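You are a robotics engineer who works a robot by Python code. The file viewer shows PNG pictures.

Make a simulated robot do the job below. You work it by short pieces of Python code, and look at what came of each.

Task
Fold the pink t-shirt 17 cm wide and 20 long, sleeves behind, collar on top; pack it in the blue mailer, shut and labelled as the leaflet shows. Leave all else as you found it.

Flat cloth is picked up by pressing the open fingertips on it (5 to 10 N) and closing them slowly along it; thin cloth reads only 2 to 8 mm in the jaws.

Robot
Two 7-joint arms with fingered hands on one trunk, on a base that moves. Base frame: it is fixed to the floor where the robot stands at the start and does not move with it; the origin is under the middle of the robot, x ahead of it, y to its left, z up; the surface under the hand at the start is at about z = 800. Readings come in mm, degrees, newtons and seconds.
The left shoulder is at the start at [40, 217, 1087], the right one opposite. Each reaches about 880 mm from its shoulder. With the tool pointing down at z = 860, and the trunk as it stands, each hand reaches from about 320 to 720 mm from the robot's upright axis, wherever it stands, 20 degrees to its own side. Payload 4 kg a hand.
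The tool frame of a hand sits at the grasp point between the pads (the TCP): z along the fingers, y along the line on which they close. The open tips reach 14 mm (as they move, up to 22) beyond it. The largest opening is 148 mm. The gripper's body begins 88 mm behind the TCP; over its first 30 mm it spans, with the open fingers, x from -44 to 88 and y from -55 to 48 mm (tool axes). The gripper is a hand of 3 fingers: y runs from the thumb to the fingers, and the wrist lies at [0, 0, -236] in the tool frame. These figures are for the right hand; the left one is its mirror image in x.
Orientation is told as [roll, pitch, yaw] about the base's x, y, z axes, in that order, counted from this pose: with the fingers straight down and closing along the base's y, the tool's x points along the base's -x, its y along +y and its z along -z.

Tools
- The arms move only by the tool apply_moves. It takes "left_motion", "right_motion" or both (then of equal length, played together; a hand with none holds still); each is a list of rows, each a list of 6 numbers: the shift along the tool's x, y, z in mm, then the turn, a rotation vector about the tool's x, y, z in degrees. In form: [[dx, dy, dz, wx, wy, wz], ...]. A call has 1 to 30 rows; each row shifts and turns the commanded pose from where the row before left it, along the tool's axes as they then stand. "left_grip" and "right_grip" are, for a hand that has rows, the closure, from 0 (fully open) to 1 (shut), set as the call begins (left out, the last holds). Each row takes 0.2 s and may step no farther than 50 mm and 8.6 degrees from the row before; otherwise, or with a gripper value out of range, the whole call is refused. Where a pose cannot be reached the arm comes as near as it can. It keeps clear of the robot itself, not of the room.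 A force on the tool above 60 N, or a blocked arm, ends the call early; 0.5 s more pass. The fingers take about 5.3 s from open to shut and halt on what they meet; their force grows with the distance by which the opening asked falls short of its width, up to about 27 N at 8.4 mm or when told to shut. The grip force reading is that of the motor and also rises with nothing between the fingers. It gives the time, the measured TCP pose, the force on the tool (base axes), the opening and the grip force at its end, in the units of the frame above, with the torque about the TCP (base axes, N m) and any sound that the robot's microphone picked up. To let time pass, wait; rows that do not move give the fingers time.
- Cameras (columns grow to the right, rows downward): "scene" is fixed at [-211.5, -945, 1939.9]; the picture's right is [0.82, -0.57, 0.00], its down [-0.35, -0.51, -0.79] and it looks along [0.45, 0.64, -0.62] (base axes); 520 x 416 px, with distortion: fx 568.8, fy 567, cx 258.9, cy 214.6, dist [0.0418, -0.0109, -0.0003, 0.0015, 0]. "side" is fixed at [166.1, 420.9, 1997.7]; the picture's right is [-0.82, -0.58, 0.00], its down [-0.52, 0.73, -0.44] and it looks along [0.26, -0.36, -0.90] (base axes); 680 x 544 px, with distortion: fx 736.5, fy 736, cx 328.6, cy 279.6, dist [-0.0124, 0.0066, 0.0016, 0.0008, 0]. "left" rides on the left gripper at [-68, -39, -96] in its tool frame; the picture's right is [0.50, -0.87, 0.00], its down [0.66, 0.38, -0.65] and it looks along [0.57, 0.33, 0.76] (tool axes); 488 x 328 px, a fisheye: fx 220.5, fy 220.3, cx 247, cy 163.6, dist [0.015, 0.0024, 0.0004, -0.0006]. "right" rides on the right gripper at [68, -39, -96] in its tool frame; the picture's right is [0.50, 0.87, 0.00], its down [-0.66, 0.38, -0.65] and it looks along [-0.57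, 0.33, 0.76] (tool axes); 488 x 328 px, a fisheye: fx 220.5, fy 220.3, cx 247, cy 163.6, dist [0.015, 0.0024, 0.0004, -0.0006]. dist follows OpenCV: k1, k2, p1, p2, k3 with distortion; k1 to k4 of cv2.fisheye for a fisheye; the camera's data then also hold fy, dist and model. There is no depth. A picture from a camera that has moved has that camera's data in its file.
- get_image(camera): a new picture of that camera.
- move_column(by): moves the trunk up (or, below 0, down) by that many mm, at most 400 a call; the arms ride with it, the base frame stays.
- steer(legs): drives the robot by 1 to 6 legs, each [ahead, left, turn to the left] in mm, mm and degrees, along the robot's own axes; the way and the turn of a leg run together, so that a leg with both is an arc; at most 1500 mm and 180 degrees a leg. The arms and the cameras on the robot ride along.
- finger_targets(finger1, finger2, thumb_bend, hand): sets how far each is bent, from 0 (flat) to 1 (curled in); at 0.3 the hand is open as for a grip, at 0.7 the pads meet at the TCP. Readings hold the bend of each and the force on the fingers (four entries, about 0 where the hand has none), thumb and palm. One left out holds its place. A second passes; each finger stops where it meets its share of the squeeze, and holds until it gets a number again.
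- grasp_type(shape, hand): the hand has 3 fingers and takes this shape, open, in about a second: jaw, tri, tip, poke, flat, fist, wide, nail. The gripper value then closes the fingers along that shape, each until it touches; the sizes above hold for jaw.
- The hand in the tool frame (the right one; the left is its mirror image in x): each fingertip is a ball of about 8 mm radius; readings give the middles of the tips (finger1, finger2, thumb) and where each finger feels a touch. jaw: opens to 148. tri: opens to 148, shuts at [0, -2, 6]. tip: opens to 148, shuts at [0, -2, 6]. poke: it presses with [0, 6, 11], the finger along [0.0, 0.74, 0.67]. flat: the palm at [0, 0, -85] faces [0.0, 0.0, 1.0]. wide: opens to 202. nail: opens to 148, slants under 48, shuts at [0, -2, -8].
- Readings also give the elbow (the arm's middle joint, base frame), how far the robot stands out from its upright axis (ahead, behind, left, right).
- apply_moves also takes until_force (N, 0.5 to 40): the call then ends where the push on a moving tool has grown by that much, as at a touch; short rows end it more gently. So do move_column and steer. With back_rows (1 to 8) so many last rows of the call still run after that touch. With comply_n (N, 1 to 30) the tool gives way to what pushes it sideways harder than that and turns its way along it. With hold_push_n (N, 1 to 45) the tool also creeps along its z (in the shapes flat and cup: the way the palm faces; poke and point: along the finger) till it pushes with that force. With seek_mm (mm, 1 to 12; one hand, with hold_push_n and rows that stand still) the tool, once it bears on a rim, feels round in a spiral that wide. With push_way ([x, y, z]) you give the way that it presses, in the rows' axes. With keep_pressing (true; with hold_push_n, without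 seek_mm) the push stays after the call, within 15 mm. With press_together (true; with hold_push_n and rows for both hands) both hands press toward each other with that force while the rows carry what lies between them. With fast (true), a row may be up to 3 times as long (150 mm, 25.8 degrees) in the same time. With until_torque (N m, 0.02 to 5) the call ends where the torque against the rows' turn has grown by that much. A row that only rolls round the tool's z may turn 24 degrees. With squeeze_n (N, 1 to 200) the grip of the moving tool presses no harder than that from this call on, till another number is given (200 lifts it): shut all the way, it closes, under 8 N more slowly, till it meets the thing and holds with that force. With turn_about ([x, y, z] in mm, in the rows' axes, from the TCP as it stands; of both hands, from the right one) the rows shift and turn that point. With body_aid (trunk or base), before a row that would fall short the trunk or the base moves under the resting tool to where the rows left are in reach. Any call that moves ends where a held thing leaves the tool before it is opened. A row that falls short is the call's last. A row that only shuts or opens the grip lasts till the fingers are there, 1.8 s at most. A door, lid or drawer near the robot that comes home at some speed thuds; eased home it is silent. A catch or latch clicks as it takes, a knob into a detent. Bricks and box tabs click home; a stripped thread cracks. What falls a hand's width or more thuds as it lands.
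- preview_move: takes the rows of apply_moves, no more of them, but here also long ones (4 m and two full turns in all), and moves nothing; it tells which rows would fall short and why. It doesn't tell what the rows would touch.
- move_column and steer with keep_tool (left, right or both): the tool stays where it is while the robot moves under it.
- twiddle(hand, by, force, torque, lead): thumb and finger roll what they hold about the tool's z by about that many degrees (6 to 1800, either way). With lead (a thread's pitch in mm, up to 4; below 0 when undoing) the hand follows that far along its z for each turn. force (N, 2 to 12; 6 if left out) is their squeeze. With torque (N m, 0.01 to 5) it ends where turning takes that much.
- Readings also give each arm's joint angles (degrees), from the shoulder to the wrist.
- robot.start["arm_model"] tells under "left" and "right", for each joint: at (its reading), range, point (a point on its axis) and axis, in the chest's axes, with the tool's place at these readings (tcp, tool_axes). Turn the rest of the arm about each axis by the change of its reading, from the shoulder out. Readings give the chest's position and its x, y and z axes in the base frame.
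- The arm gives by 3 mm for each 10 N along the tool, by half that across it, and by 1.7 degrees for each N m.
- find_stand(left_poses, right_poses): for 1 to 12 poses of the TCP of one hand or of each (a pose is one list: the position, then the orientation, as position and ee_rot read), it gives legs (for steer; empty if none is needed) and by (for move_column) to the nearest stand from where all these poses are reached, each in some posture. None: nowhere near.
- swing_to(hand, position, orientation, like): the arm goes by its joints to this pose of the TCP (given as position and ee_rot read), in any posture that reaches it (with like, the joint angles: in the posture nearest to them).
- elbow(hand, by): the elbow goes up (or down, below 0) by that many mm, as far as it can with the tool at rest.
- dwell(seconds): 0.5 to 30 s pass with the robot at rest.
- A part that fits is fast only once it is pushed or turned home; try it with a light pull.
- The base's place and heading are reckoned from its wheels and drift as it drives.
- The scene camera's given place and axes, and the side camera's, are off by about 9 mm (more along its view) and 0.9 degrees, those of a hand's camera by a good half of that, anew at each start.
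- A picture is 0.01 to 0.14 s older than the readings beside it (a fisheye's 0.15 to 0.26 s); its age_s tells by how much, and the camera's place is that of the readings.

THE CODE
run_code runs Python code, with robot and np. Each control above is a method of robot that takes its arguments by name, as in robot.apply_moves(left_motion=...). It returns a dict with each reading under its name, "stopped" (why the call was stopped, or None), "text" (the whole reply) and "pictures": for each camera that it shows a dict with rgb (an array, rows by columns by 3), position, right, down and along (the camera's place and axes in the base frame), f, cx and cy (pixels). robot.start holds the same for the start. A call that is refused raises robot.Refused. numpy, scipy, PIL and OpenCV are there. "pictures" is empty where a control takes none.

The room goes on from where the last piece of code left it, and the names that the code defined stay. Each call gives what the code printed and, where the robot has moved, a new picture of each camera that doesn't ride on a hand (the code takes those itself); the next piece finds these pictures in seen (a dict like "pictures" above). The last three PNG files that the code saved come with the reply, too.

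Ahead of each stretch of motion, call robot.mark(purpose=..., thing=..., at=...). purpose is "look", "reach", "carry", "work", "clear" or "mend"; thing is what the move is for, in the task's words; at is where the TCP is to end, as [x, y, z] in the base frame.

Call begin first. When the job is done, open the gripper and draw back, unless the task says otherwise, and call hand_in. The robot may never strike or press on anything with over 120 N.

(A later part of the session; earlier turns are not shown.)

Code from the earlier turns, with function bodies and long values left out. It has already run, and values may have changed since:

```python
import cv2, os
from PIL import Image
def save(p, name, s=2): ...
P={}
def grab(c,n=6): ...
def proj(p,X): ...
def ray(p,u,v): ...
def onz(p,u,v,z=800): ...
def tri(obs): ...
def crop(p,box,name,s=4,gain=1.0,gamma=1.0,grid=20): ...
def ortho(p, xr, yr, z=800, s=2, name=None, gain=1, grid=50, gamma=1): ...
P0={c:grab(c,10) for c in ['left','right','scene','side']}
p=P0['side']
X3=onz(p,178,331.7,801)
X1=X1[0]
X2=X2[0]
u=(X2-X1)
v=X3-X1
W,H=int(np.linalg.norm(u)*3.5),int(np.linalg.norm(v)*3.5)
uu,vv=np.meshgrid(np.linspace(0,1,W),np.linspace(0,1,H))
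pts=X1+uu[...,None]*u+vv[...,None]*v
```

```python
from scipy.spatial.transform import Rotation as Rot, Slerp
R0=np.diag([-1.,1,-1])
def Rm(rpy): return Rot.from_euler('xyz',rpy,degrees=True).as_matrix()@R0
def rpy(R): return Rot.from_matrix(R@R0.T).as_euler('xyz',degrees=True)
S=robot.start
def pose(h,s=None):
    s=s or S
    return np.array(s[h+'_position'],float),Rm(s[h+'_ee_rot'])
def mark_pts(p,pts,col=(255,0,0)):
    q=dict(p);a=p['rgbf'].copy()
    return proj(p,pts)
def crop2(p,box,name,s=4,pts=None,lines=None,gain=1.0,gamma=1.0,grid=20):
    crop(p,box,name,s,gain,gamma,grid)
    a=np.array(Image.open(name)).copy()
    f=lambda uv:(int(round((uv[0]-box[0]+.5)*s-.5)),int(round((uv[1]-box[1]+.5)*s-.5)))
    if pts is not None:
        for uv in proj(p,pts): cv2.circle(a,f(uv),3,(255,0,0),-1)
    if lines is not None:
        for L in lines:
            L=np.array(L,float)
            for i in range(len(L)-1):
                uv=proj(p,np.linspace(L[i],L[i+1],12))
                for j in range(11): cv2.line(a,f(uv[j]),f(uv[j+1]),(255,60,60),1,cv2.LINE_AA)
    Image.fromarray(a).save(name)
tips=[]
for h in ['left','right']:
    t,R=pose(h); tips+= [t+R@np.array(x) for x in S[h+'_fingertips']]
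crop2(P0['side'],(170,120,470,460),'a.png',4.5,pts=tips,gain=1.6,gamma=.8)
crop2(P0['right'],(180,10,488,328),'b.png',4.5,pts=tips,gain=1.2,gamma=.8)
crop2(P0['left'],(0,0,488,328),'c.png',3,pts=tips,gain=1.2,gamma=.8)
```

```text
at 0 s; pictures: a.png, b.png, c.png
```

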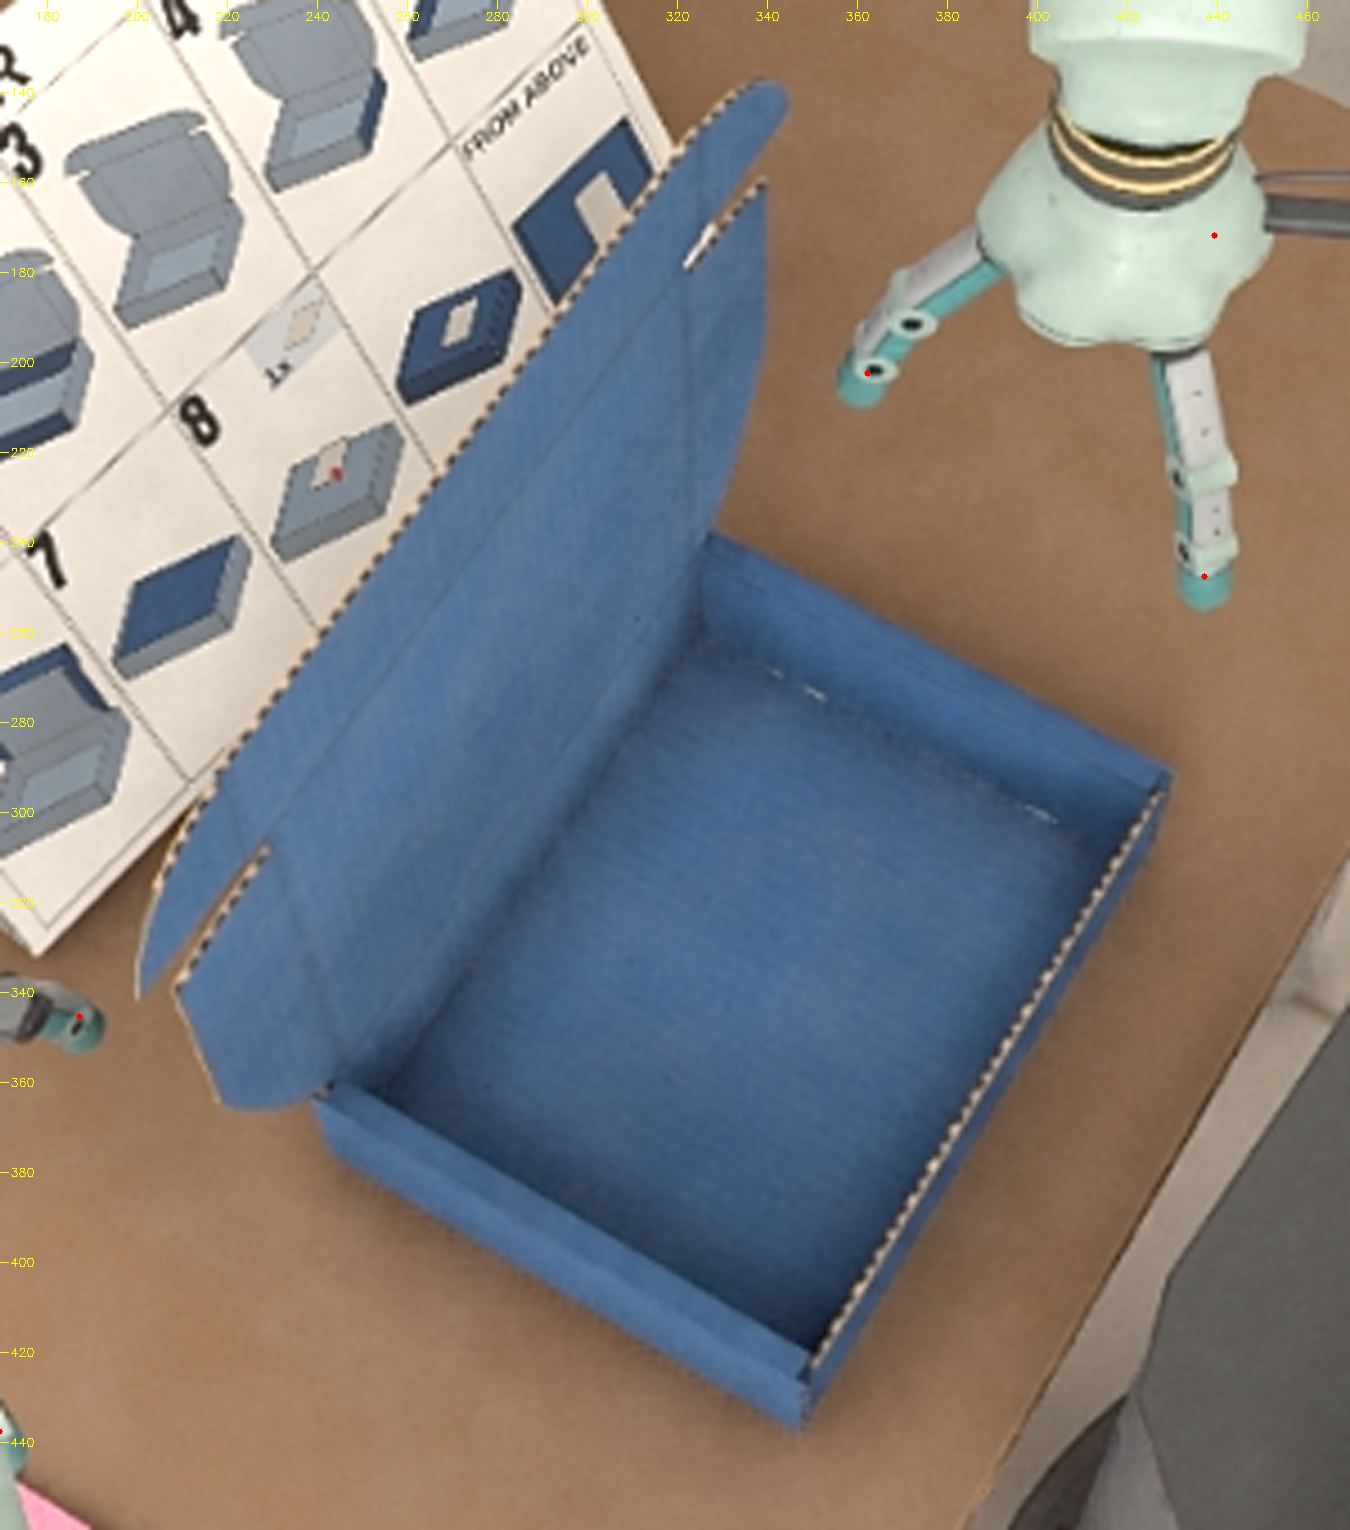

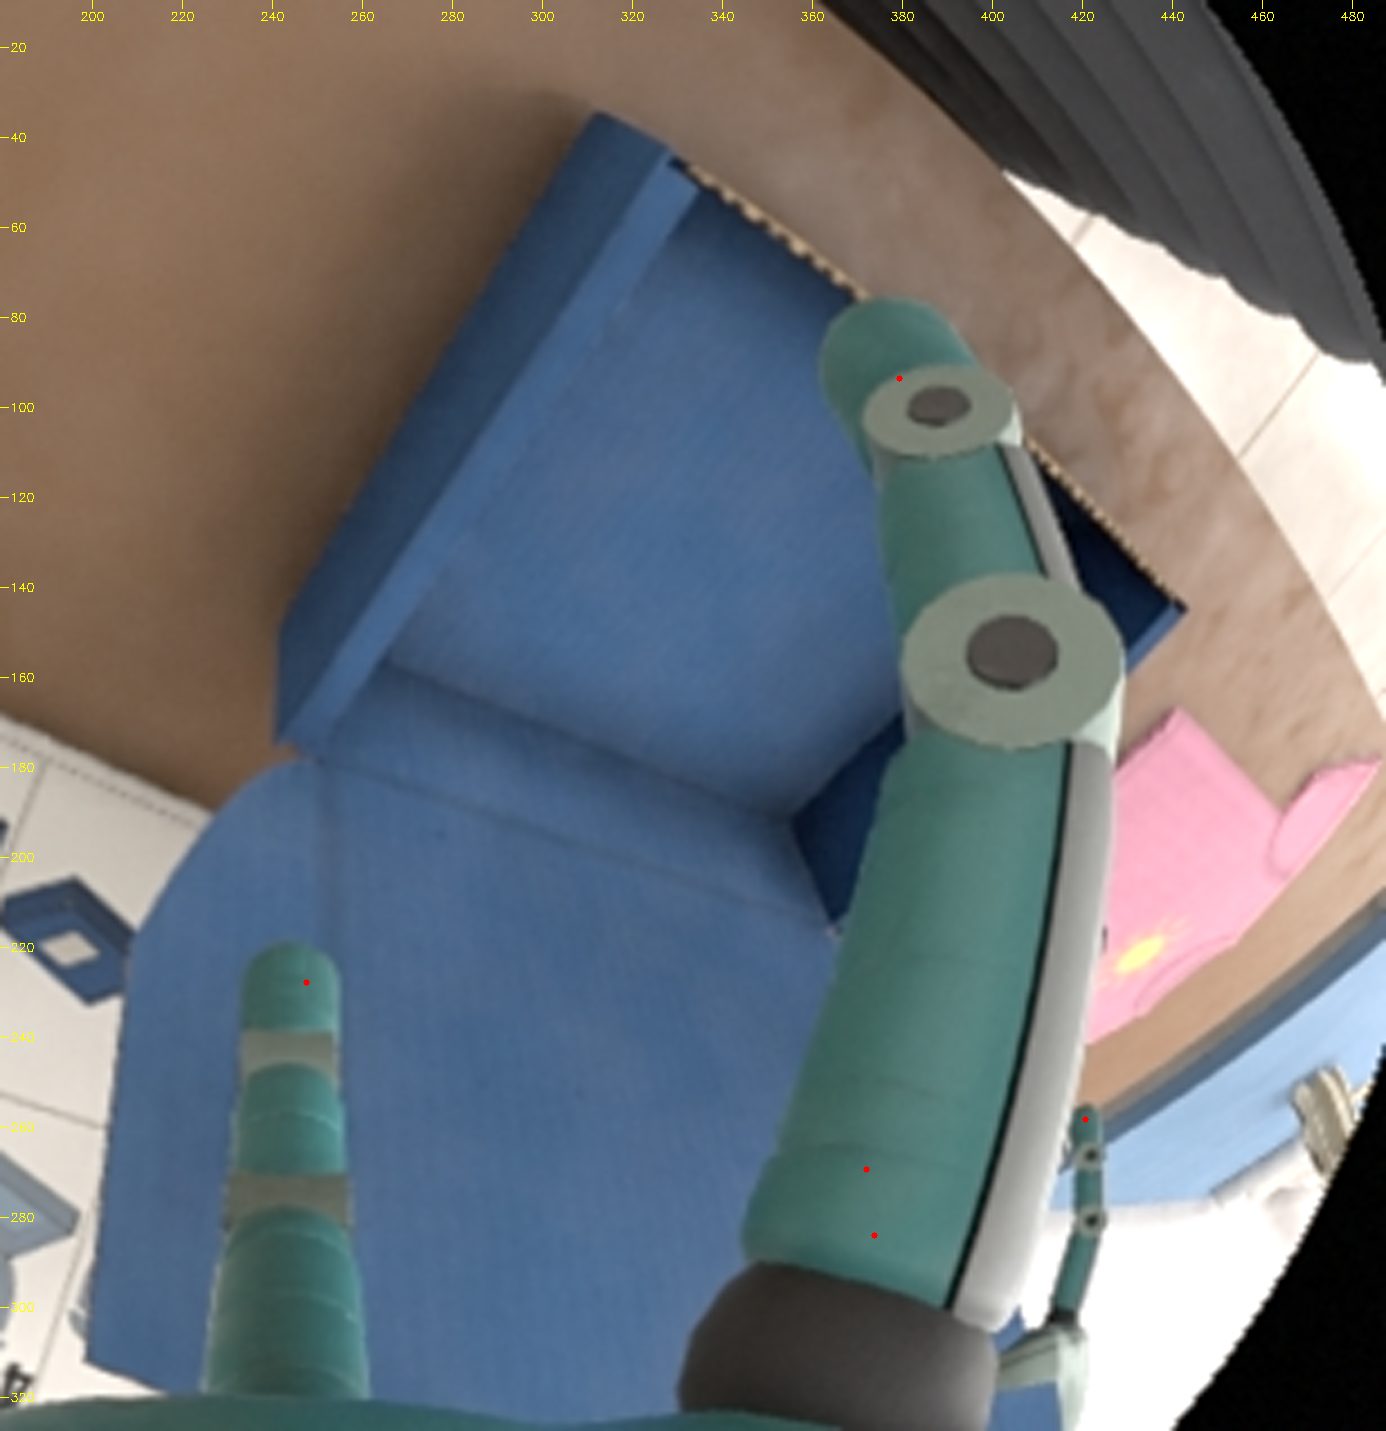

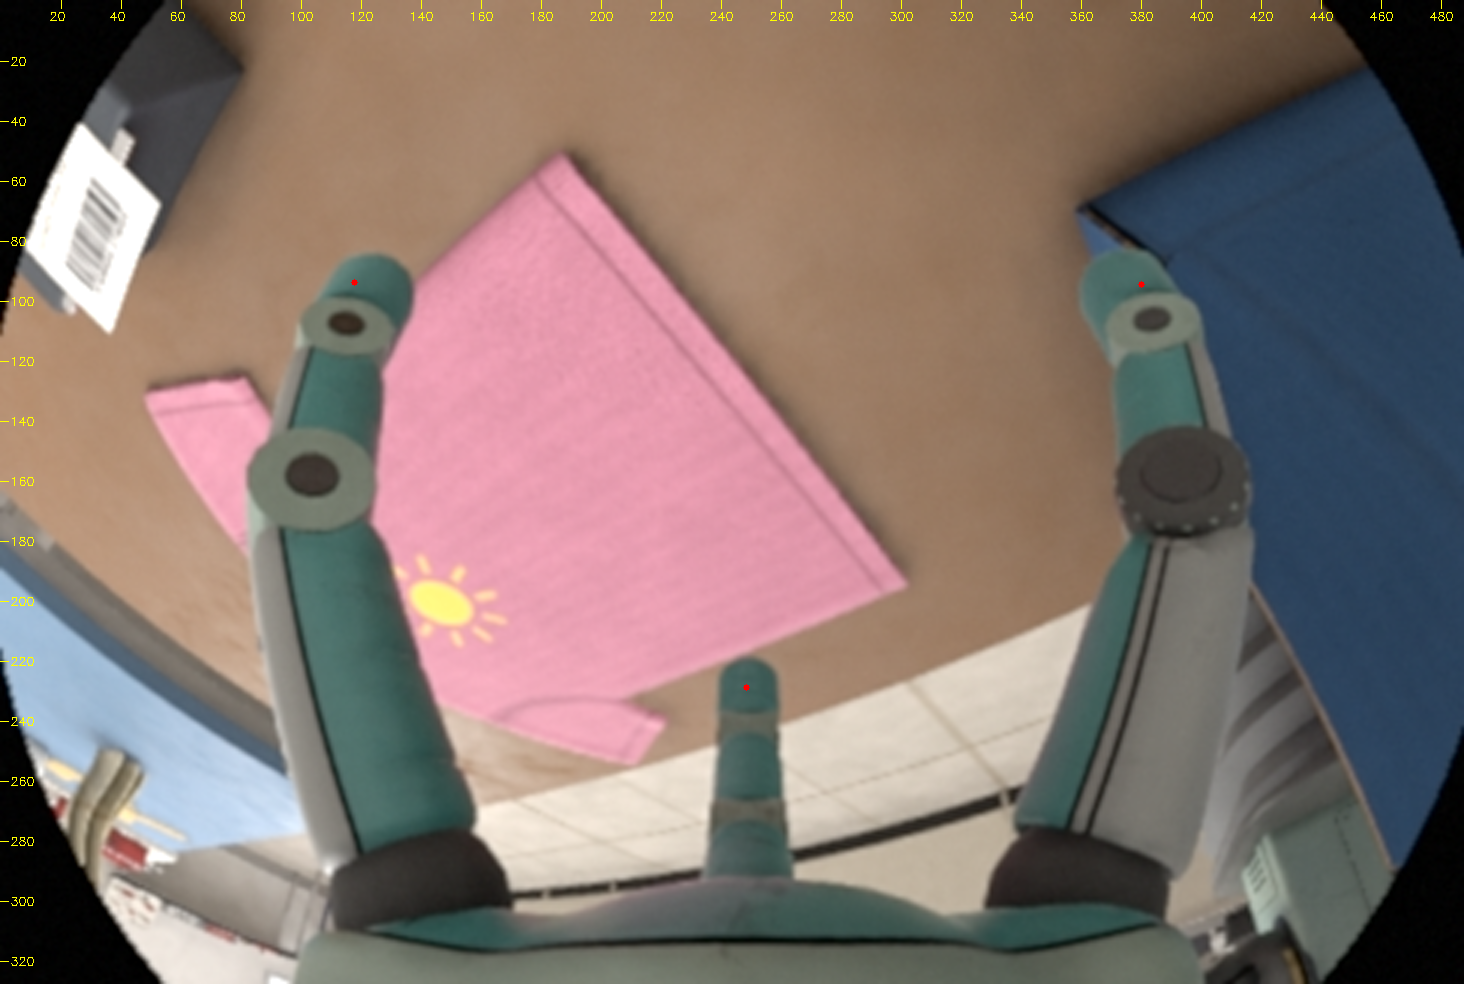

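```python
def tiles(items,name,r=14,s=10,cols=5,gain=1.3,gamma=.8):
    T=[]
    for lab,p,u,v in items:
        src=p['rgbf'] if 'rgbf' in p else p['rgb'].astype(np.float32)
        n=2*r*s
        g=(np.arange(n)-n/2)/s
        U,V=np.meshgrid(u+g,v+g)
        a=cv2.remap(src.astype(np.float32),U.astype(np.float32),V.astype(np.float32),cv2.INTER_CUBIC)
        a=np.clip(255*np.clip(a*gain/255,0,1)**gamma,0,255).astype(np.uint8)
        c=n//2
        for d in [(-12,-4),(4,12)]:
            cv2.line(a,(c+d[0],c),(c+d[1],c),(255,0,0),1);cv2.line(a,(c,c+d[0]),(c,c+d[1]),(255,0,0),1)
        cv2.putText(a,f'{lab} {u:.1f},{v:.1f}',(3,14),0,.45,(255,255,0),1);a[-1]=0;a[:,-1]=0
        T.append(a)
    while len(T)%cols: T.append(np.zeros_like(T[0]))
    Image.fromarray(np.vstack([np.hstack(T[i:i+cols]) for i in range(0,len(T),cols)])).save(name)
O={'side':dict(At=(429.8,291.4),Bt=(348.7,427.4),Bb=(347.6,437.4),Ct=(239.2,363.6),Cb=(242.9,376.3),Dt=(327.8,237.4),slR=(322,178.9),slL=(229.2,307.6),duR=(339.6,159.6),duL=(208.7,339.6),hemN=(274,514.5),slvF2=(18.5,520.5),lfL=(74.5,206),lfR=(263.2,42.6),dispB=(30,421)),
'right':dict(At=(328.3,42.9),Ab=(312.5,34.5),Dt=(240.7,174.5),Db=(241.8,149.2),Bt=(443.2,144.5),hemN=(441.6,166.9),sun=(432.9,222),duR=(198.9,311.8),lfRb=(147.5,153.5),slvN1=(486,178)),
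'scene':dict(Bt=(191.9,251.6),Bb=(193.4,266.6),Ct=(248.4,222.1),hemN=(173.4,233.9),sun=(169.4,179.1),slL=(249.6,166.9),duL=(238.4,163.1),lfL=(329.6,134.5),lfR=(431.5,207.8),slvF2=(220.5,164.5)),
'left':dict(hemN=(302.3,194.3),hemF=(188,50.3),sun=(146.7,200.3),Cb=(358.7,68.7),slvF1=(48.3,131.3),slvF2=(82,124.7),dispB=(80.5,23),slvN1=(212,254),slvN2=(221.5,240))}
tiles([(c[:2]+k,P0[c],*uv) for c in ['side','right'] for k,uv in O[c].items()],'a.png')
tiles([(c[:2]+k,P0[c],*uv) for c in ['scene','left'] for k,uv in O[c].items()],'b.png')
FT={'left':[(123.5,97.5),(249,228.3),(374,96.5)],'right':[(376.3,89.7),(244.3,229.3),(108.5,92.8)]}
tiles([(c,P0[c],*uv) for c in FT for uv in FT[c]],'c.png',r=22,s=10,cols=3)
```

```text
at 0 s; pictures: a.png, b.png, c.png
```

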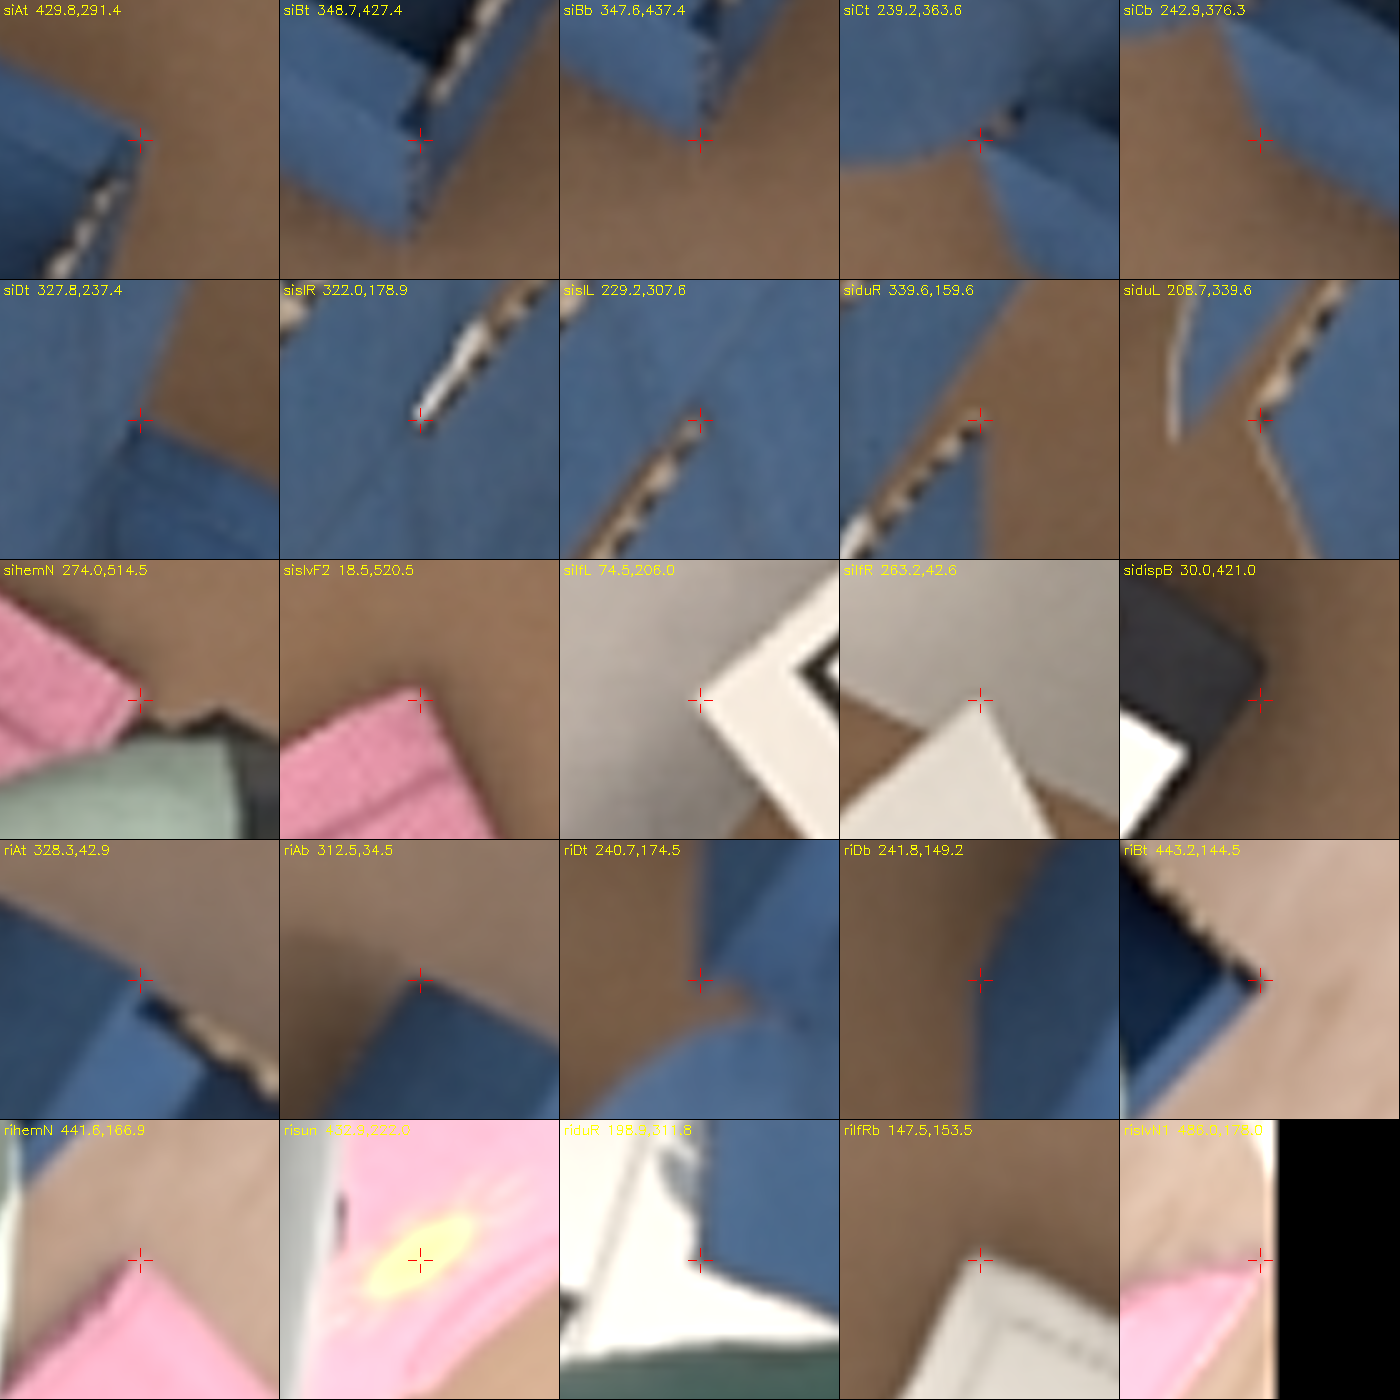

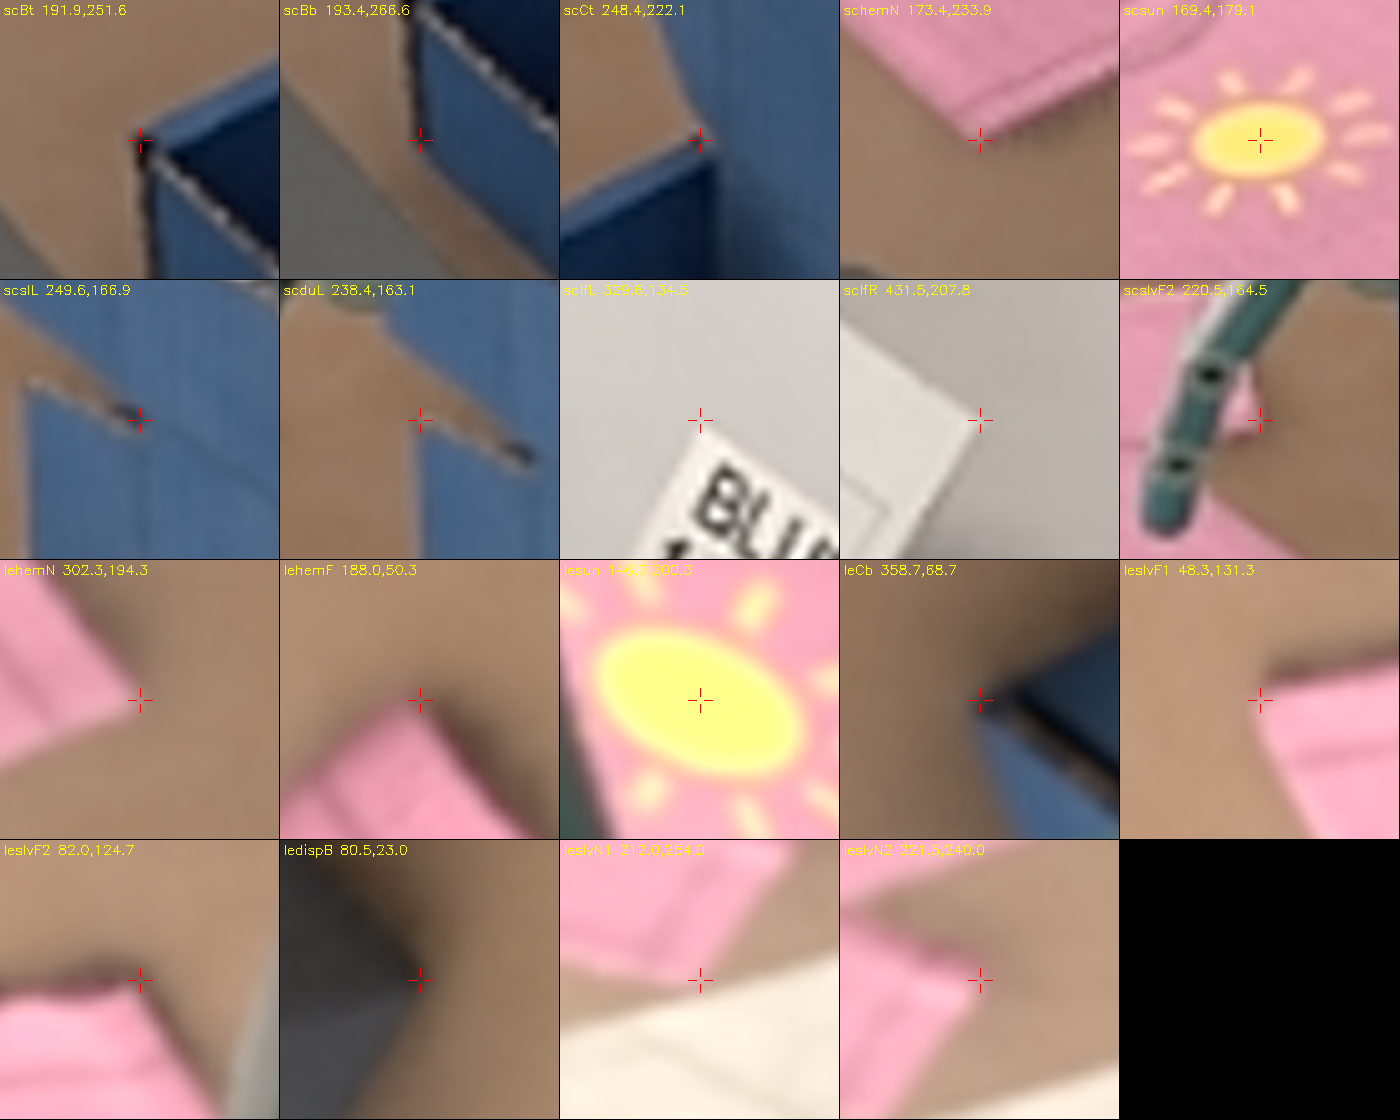

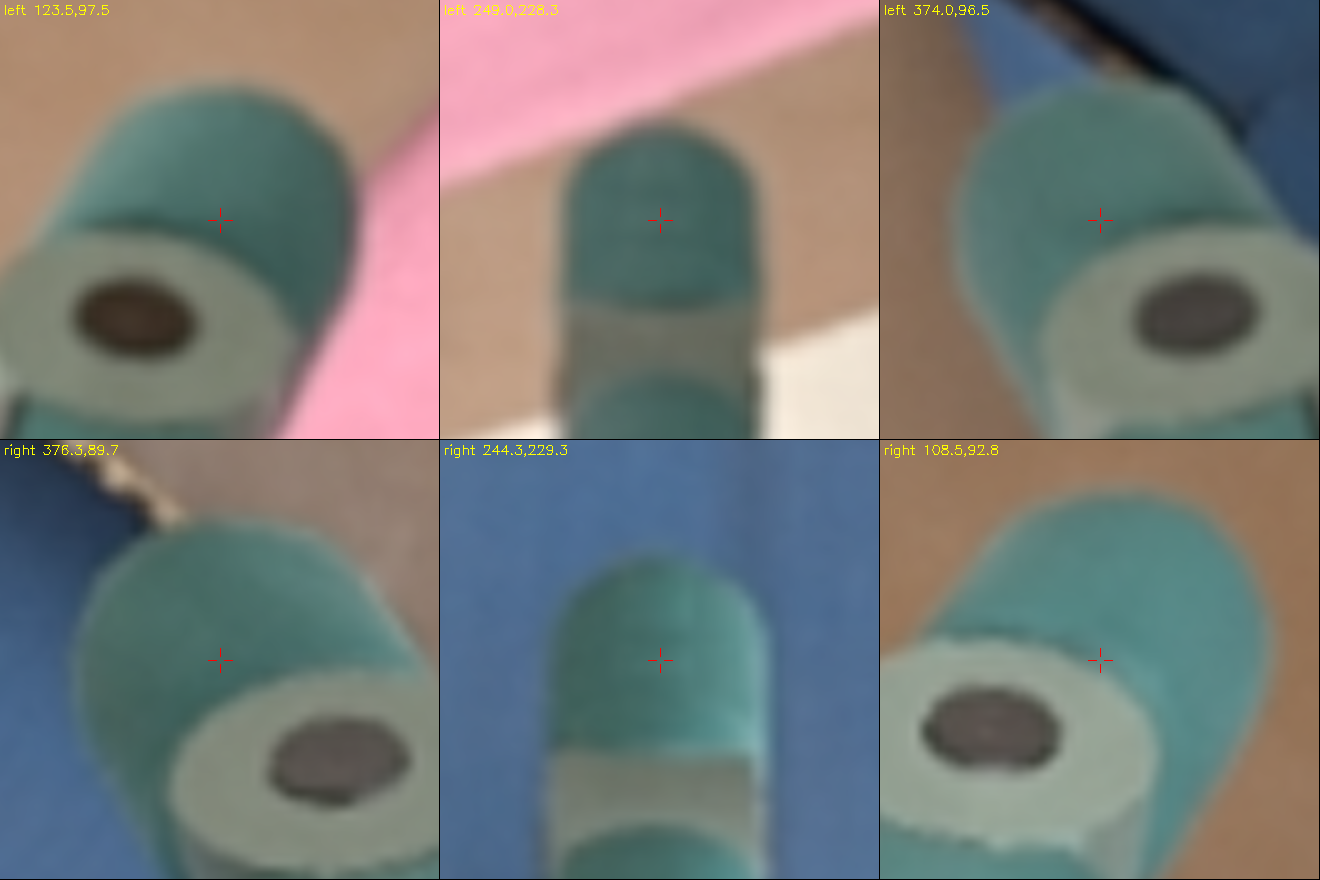

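```python
from scipy.optimize import least_squares
CAL={c:np.zeros(6) for c in ['left','right','scene','side']}
def cal(p,c,x=None):
    x=CAL[c] if x is None else x
    raw=p.get('raw') or {k:np.array(p[k],float) for k in ['position','right','down','along']}
    M=np.stack([raw['right'],raw['down'],raw['along']],1)
    M2=M@Rot.from_rotvec(x[3:],degrees=True).as_matrix()
    q=dict(p);q['raw']=raw;q['cam']=c
    q['position']=raw['position']+M@x[:3];q['right'],q['down'],q['along']=M2.T
    return q
FT['right']=[(376.6,90.3),(244.3,229.3),(110.8,90.5)]
O['side']['At']=(429.8,291.0);O['side']['slvF2']=(18.7,519.5);O['side']['dispB']=(30.5,418);O['side']['Ct']=(239,364)
O['side']['Bt']=(347.5,427.4);O['side']['Bb']=(347,437.4)
O['scene']['slvF2']=(220.5,165);del O['side']['dispB']
OBS=[] # (cam, picture, name or known point, uv, sigma)
for c in O:
    for k,uv in O[c].items(): OBS.append((c,P0[c],k,uv,0.7))
for h in FT:
    t,R=pose(h)
    for x,uv in zip(S[h+'_fingertips'],FT[h]): OBS.append((h,P0[h],t+R@np.array(x),uv,0.8))
tl,Rl=pose('left');tr,Rr=pose('right')
LT=[tl+Rl@np.array(x) for x in S['left_fingertips']];RT=[tr+Rr@np.array(x) for x in S['right_fingertips']]
OBS+= [('side',P0['side'],RT[0],(436.9,249.3),.8),('side',P0['side'],RT[1],(360.7,204.8),.8),('side',P0['side'],LT[2],(187.6,348),.8),
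       ('scene',P0['scene'],LT[1],(211.3,173.5),.8),('scene',P0['scene'],RT[0],(257.8,272),.8),('right',P0['right'],LT[1],(420.5,258),1.0)]
ZP={'Ab':(0,1),'Bb':(0,1),'Cb':(0,1),'Db':(0,1),'hemN':(3,1.5),'hemF':(3,1.5),'sun':(4,1.5),'slvF1':(3,1.5),'slvF2':(3,1.5),'slvN1':(3,1.5),'slvN2':(3,1.5),'dispB':(0,1),'lfRb':(1,2)}
def bundle(OBS,ZP,z0=(800,5),verbose=True):
    names=sorted({o[2] for o in OBS if isinstance(o[2],str)})
    X0=[]
    for n in names:
        ob=[(cal(o[1],o[0]),*o[3]) for o in OBS if isinstance(o[2],str) and o[2]==n]
        X0.append(onz(*ob[0],800+ZP[n][0]) if n in ZP else tri(ob)[0])
    cams=list(CAL)
    def res(x,detail=False):
        r=[];cx={c:x[6*i:6*i+6] for i,c in enumerate(cams)};X=dict(zip(names,x[25:].reshape(-1,3)));zt=x[24]
        cache={}
        for c,p,k,uv,sg in OBS:
            if id(p) not in cache: cache[id(p)]=cal(p,c,cx[c])
            e=(proj(cache[id(p)],X[k] if isinstance(k,str) else k)[0]-uv);r+=list(e/sg)
            if detail and np.linalg.norm(e)>1.2: print('res',c,k,e.round(1))
        for c in cams:
            sp,sr=(3,.4) if c in('left','right') else (7,.6)
            r+=list(cx[c][:3]/sp)+list(cx[c][3:]/sr)
        for n in names:
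            if n in ZP: r.append((X[n][2]-zt-ZP[n][0])/ZP[n][1])
        r.append((zt-z0[0])/z0[1])
        return np.array(r)
    x0=np.concatenate([np.concatenate([CAL[c] for c in cams]),[z0[0]],np.ravel(X0)])
    s=least_squares(res,x0,loss='soft_l1');res(s.x,verbose)
    for i,c in enumerate(cams): CAL[c]=s.x[6*i:6*i+6]
    X=dict(zip(names,s.x[25:].reshape(-1,3)))
    if verbose:
        for c in cams: print(c,CAL[c].round(2))
        print('table',s.x[24])
        for n in names: print(n,X[n].round(1))
    return X
X=bundle(OBS,ZP)
```

```text
res left [503.96077919 339.02387487 952.22392791] [ 0.  -1.3]
res right [ 489.49011878 -128.4         988.57696288] [-0.  -1.4]
left [ 1.62  0.12 -6.22  0.13 -0.67 -0.01]
right [2.14 1.55 2.1  0.27 0.23 0.03]
scene [-3.31 -3.31 15.3  -0.05 -0.11  0.69]
side [-2.64  0.95  0.68  0.23  0.15  0.19]
table 800.3467572279433
Ab [ 337.3 -117.   800.3]
At [ 337.7 -118.5  866.1]
Bb [318.4 155.4 800.7]
Bt [318.5 155.6 863.4]
Cb [521.7 170.2 800.8]
Ct [522.6 170.6 861.3]
Db [ 543.1 -103.6  800.3]
Dt [ 540.5 -105.6  864.1]
dispB [765.6 433.8 800.3]
duL [ 519.2  209.1 1052.4]
duR [ 543.5 -141.9 1052.7]
hemF [640.  340.7 803.3]
hemN [343.  321.5 802. ]
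lfL [ 814.3  161.3 1064.8]
lfR [ 781.9 -258.9 1064.3]
lfRb [ 632.5 -245.   801.3]
slL [ 521.8  158.5 1064.9]
slR [1060.  -806.4 -236. ]
slvF1 [706.2 641.8 803.3]
slvF2 [663.2 557.3 803.4]
slvN1 [236.5 606.2 803.4]
slvN2 [286.6 539.3 803.3]
sun [474.9 588.2 803.6]
at 0 s; pictures: none, as the robot has not moved
```

```python
O['right']['slR']=None
OBS=[o for o in OBS if not (isinstance(o[2],str) and o[2]=='slR')]
C0={c:cal(P0[c],c) for c in P0}
ortho(C0['scene'],(-300,1100),(200,1700),800,0.9,'a.png',grid=100)
crop(P0['scene'],(0,0,300,416),'b.png',3.5,1.2)
ortho(C0['scene'],(180,800),(280,900),803,2.2,'c.png',grid=50)
print(robot.preview_move(right_motion=[[0,100,0,0,0,-90]]))
import inspect
print([m for m in dir(robot) if not m.startswith('_')])
```

```text
{'stopped': None, 'text': 'every row is in reach\nright fingertips at the last pose, as now bent (base frame): [[377.0, -140.0, 989.0], [377.0, 2.0, 989.0], [500.0, -69.0, 989.0]]', 'every row is in reach': '', 'right fingertips at the last pose, as now bent (base frame)': [[377.0, -140.0, 989.0], [377.0, 2.0, 989.0], [500.0, -69.0, 989.0]], 'pictures': {}}
['Refused', 'start']
at 0 s; pictures: scene, side, a.png, b.png, c.png
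```

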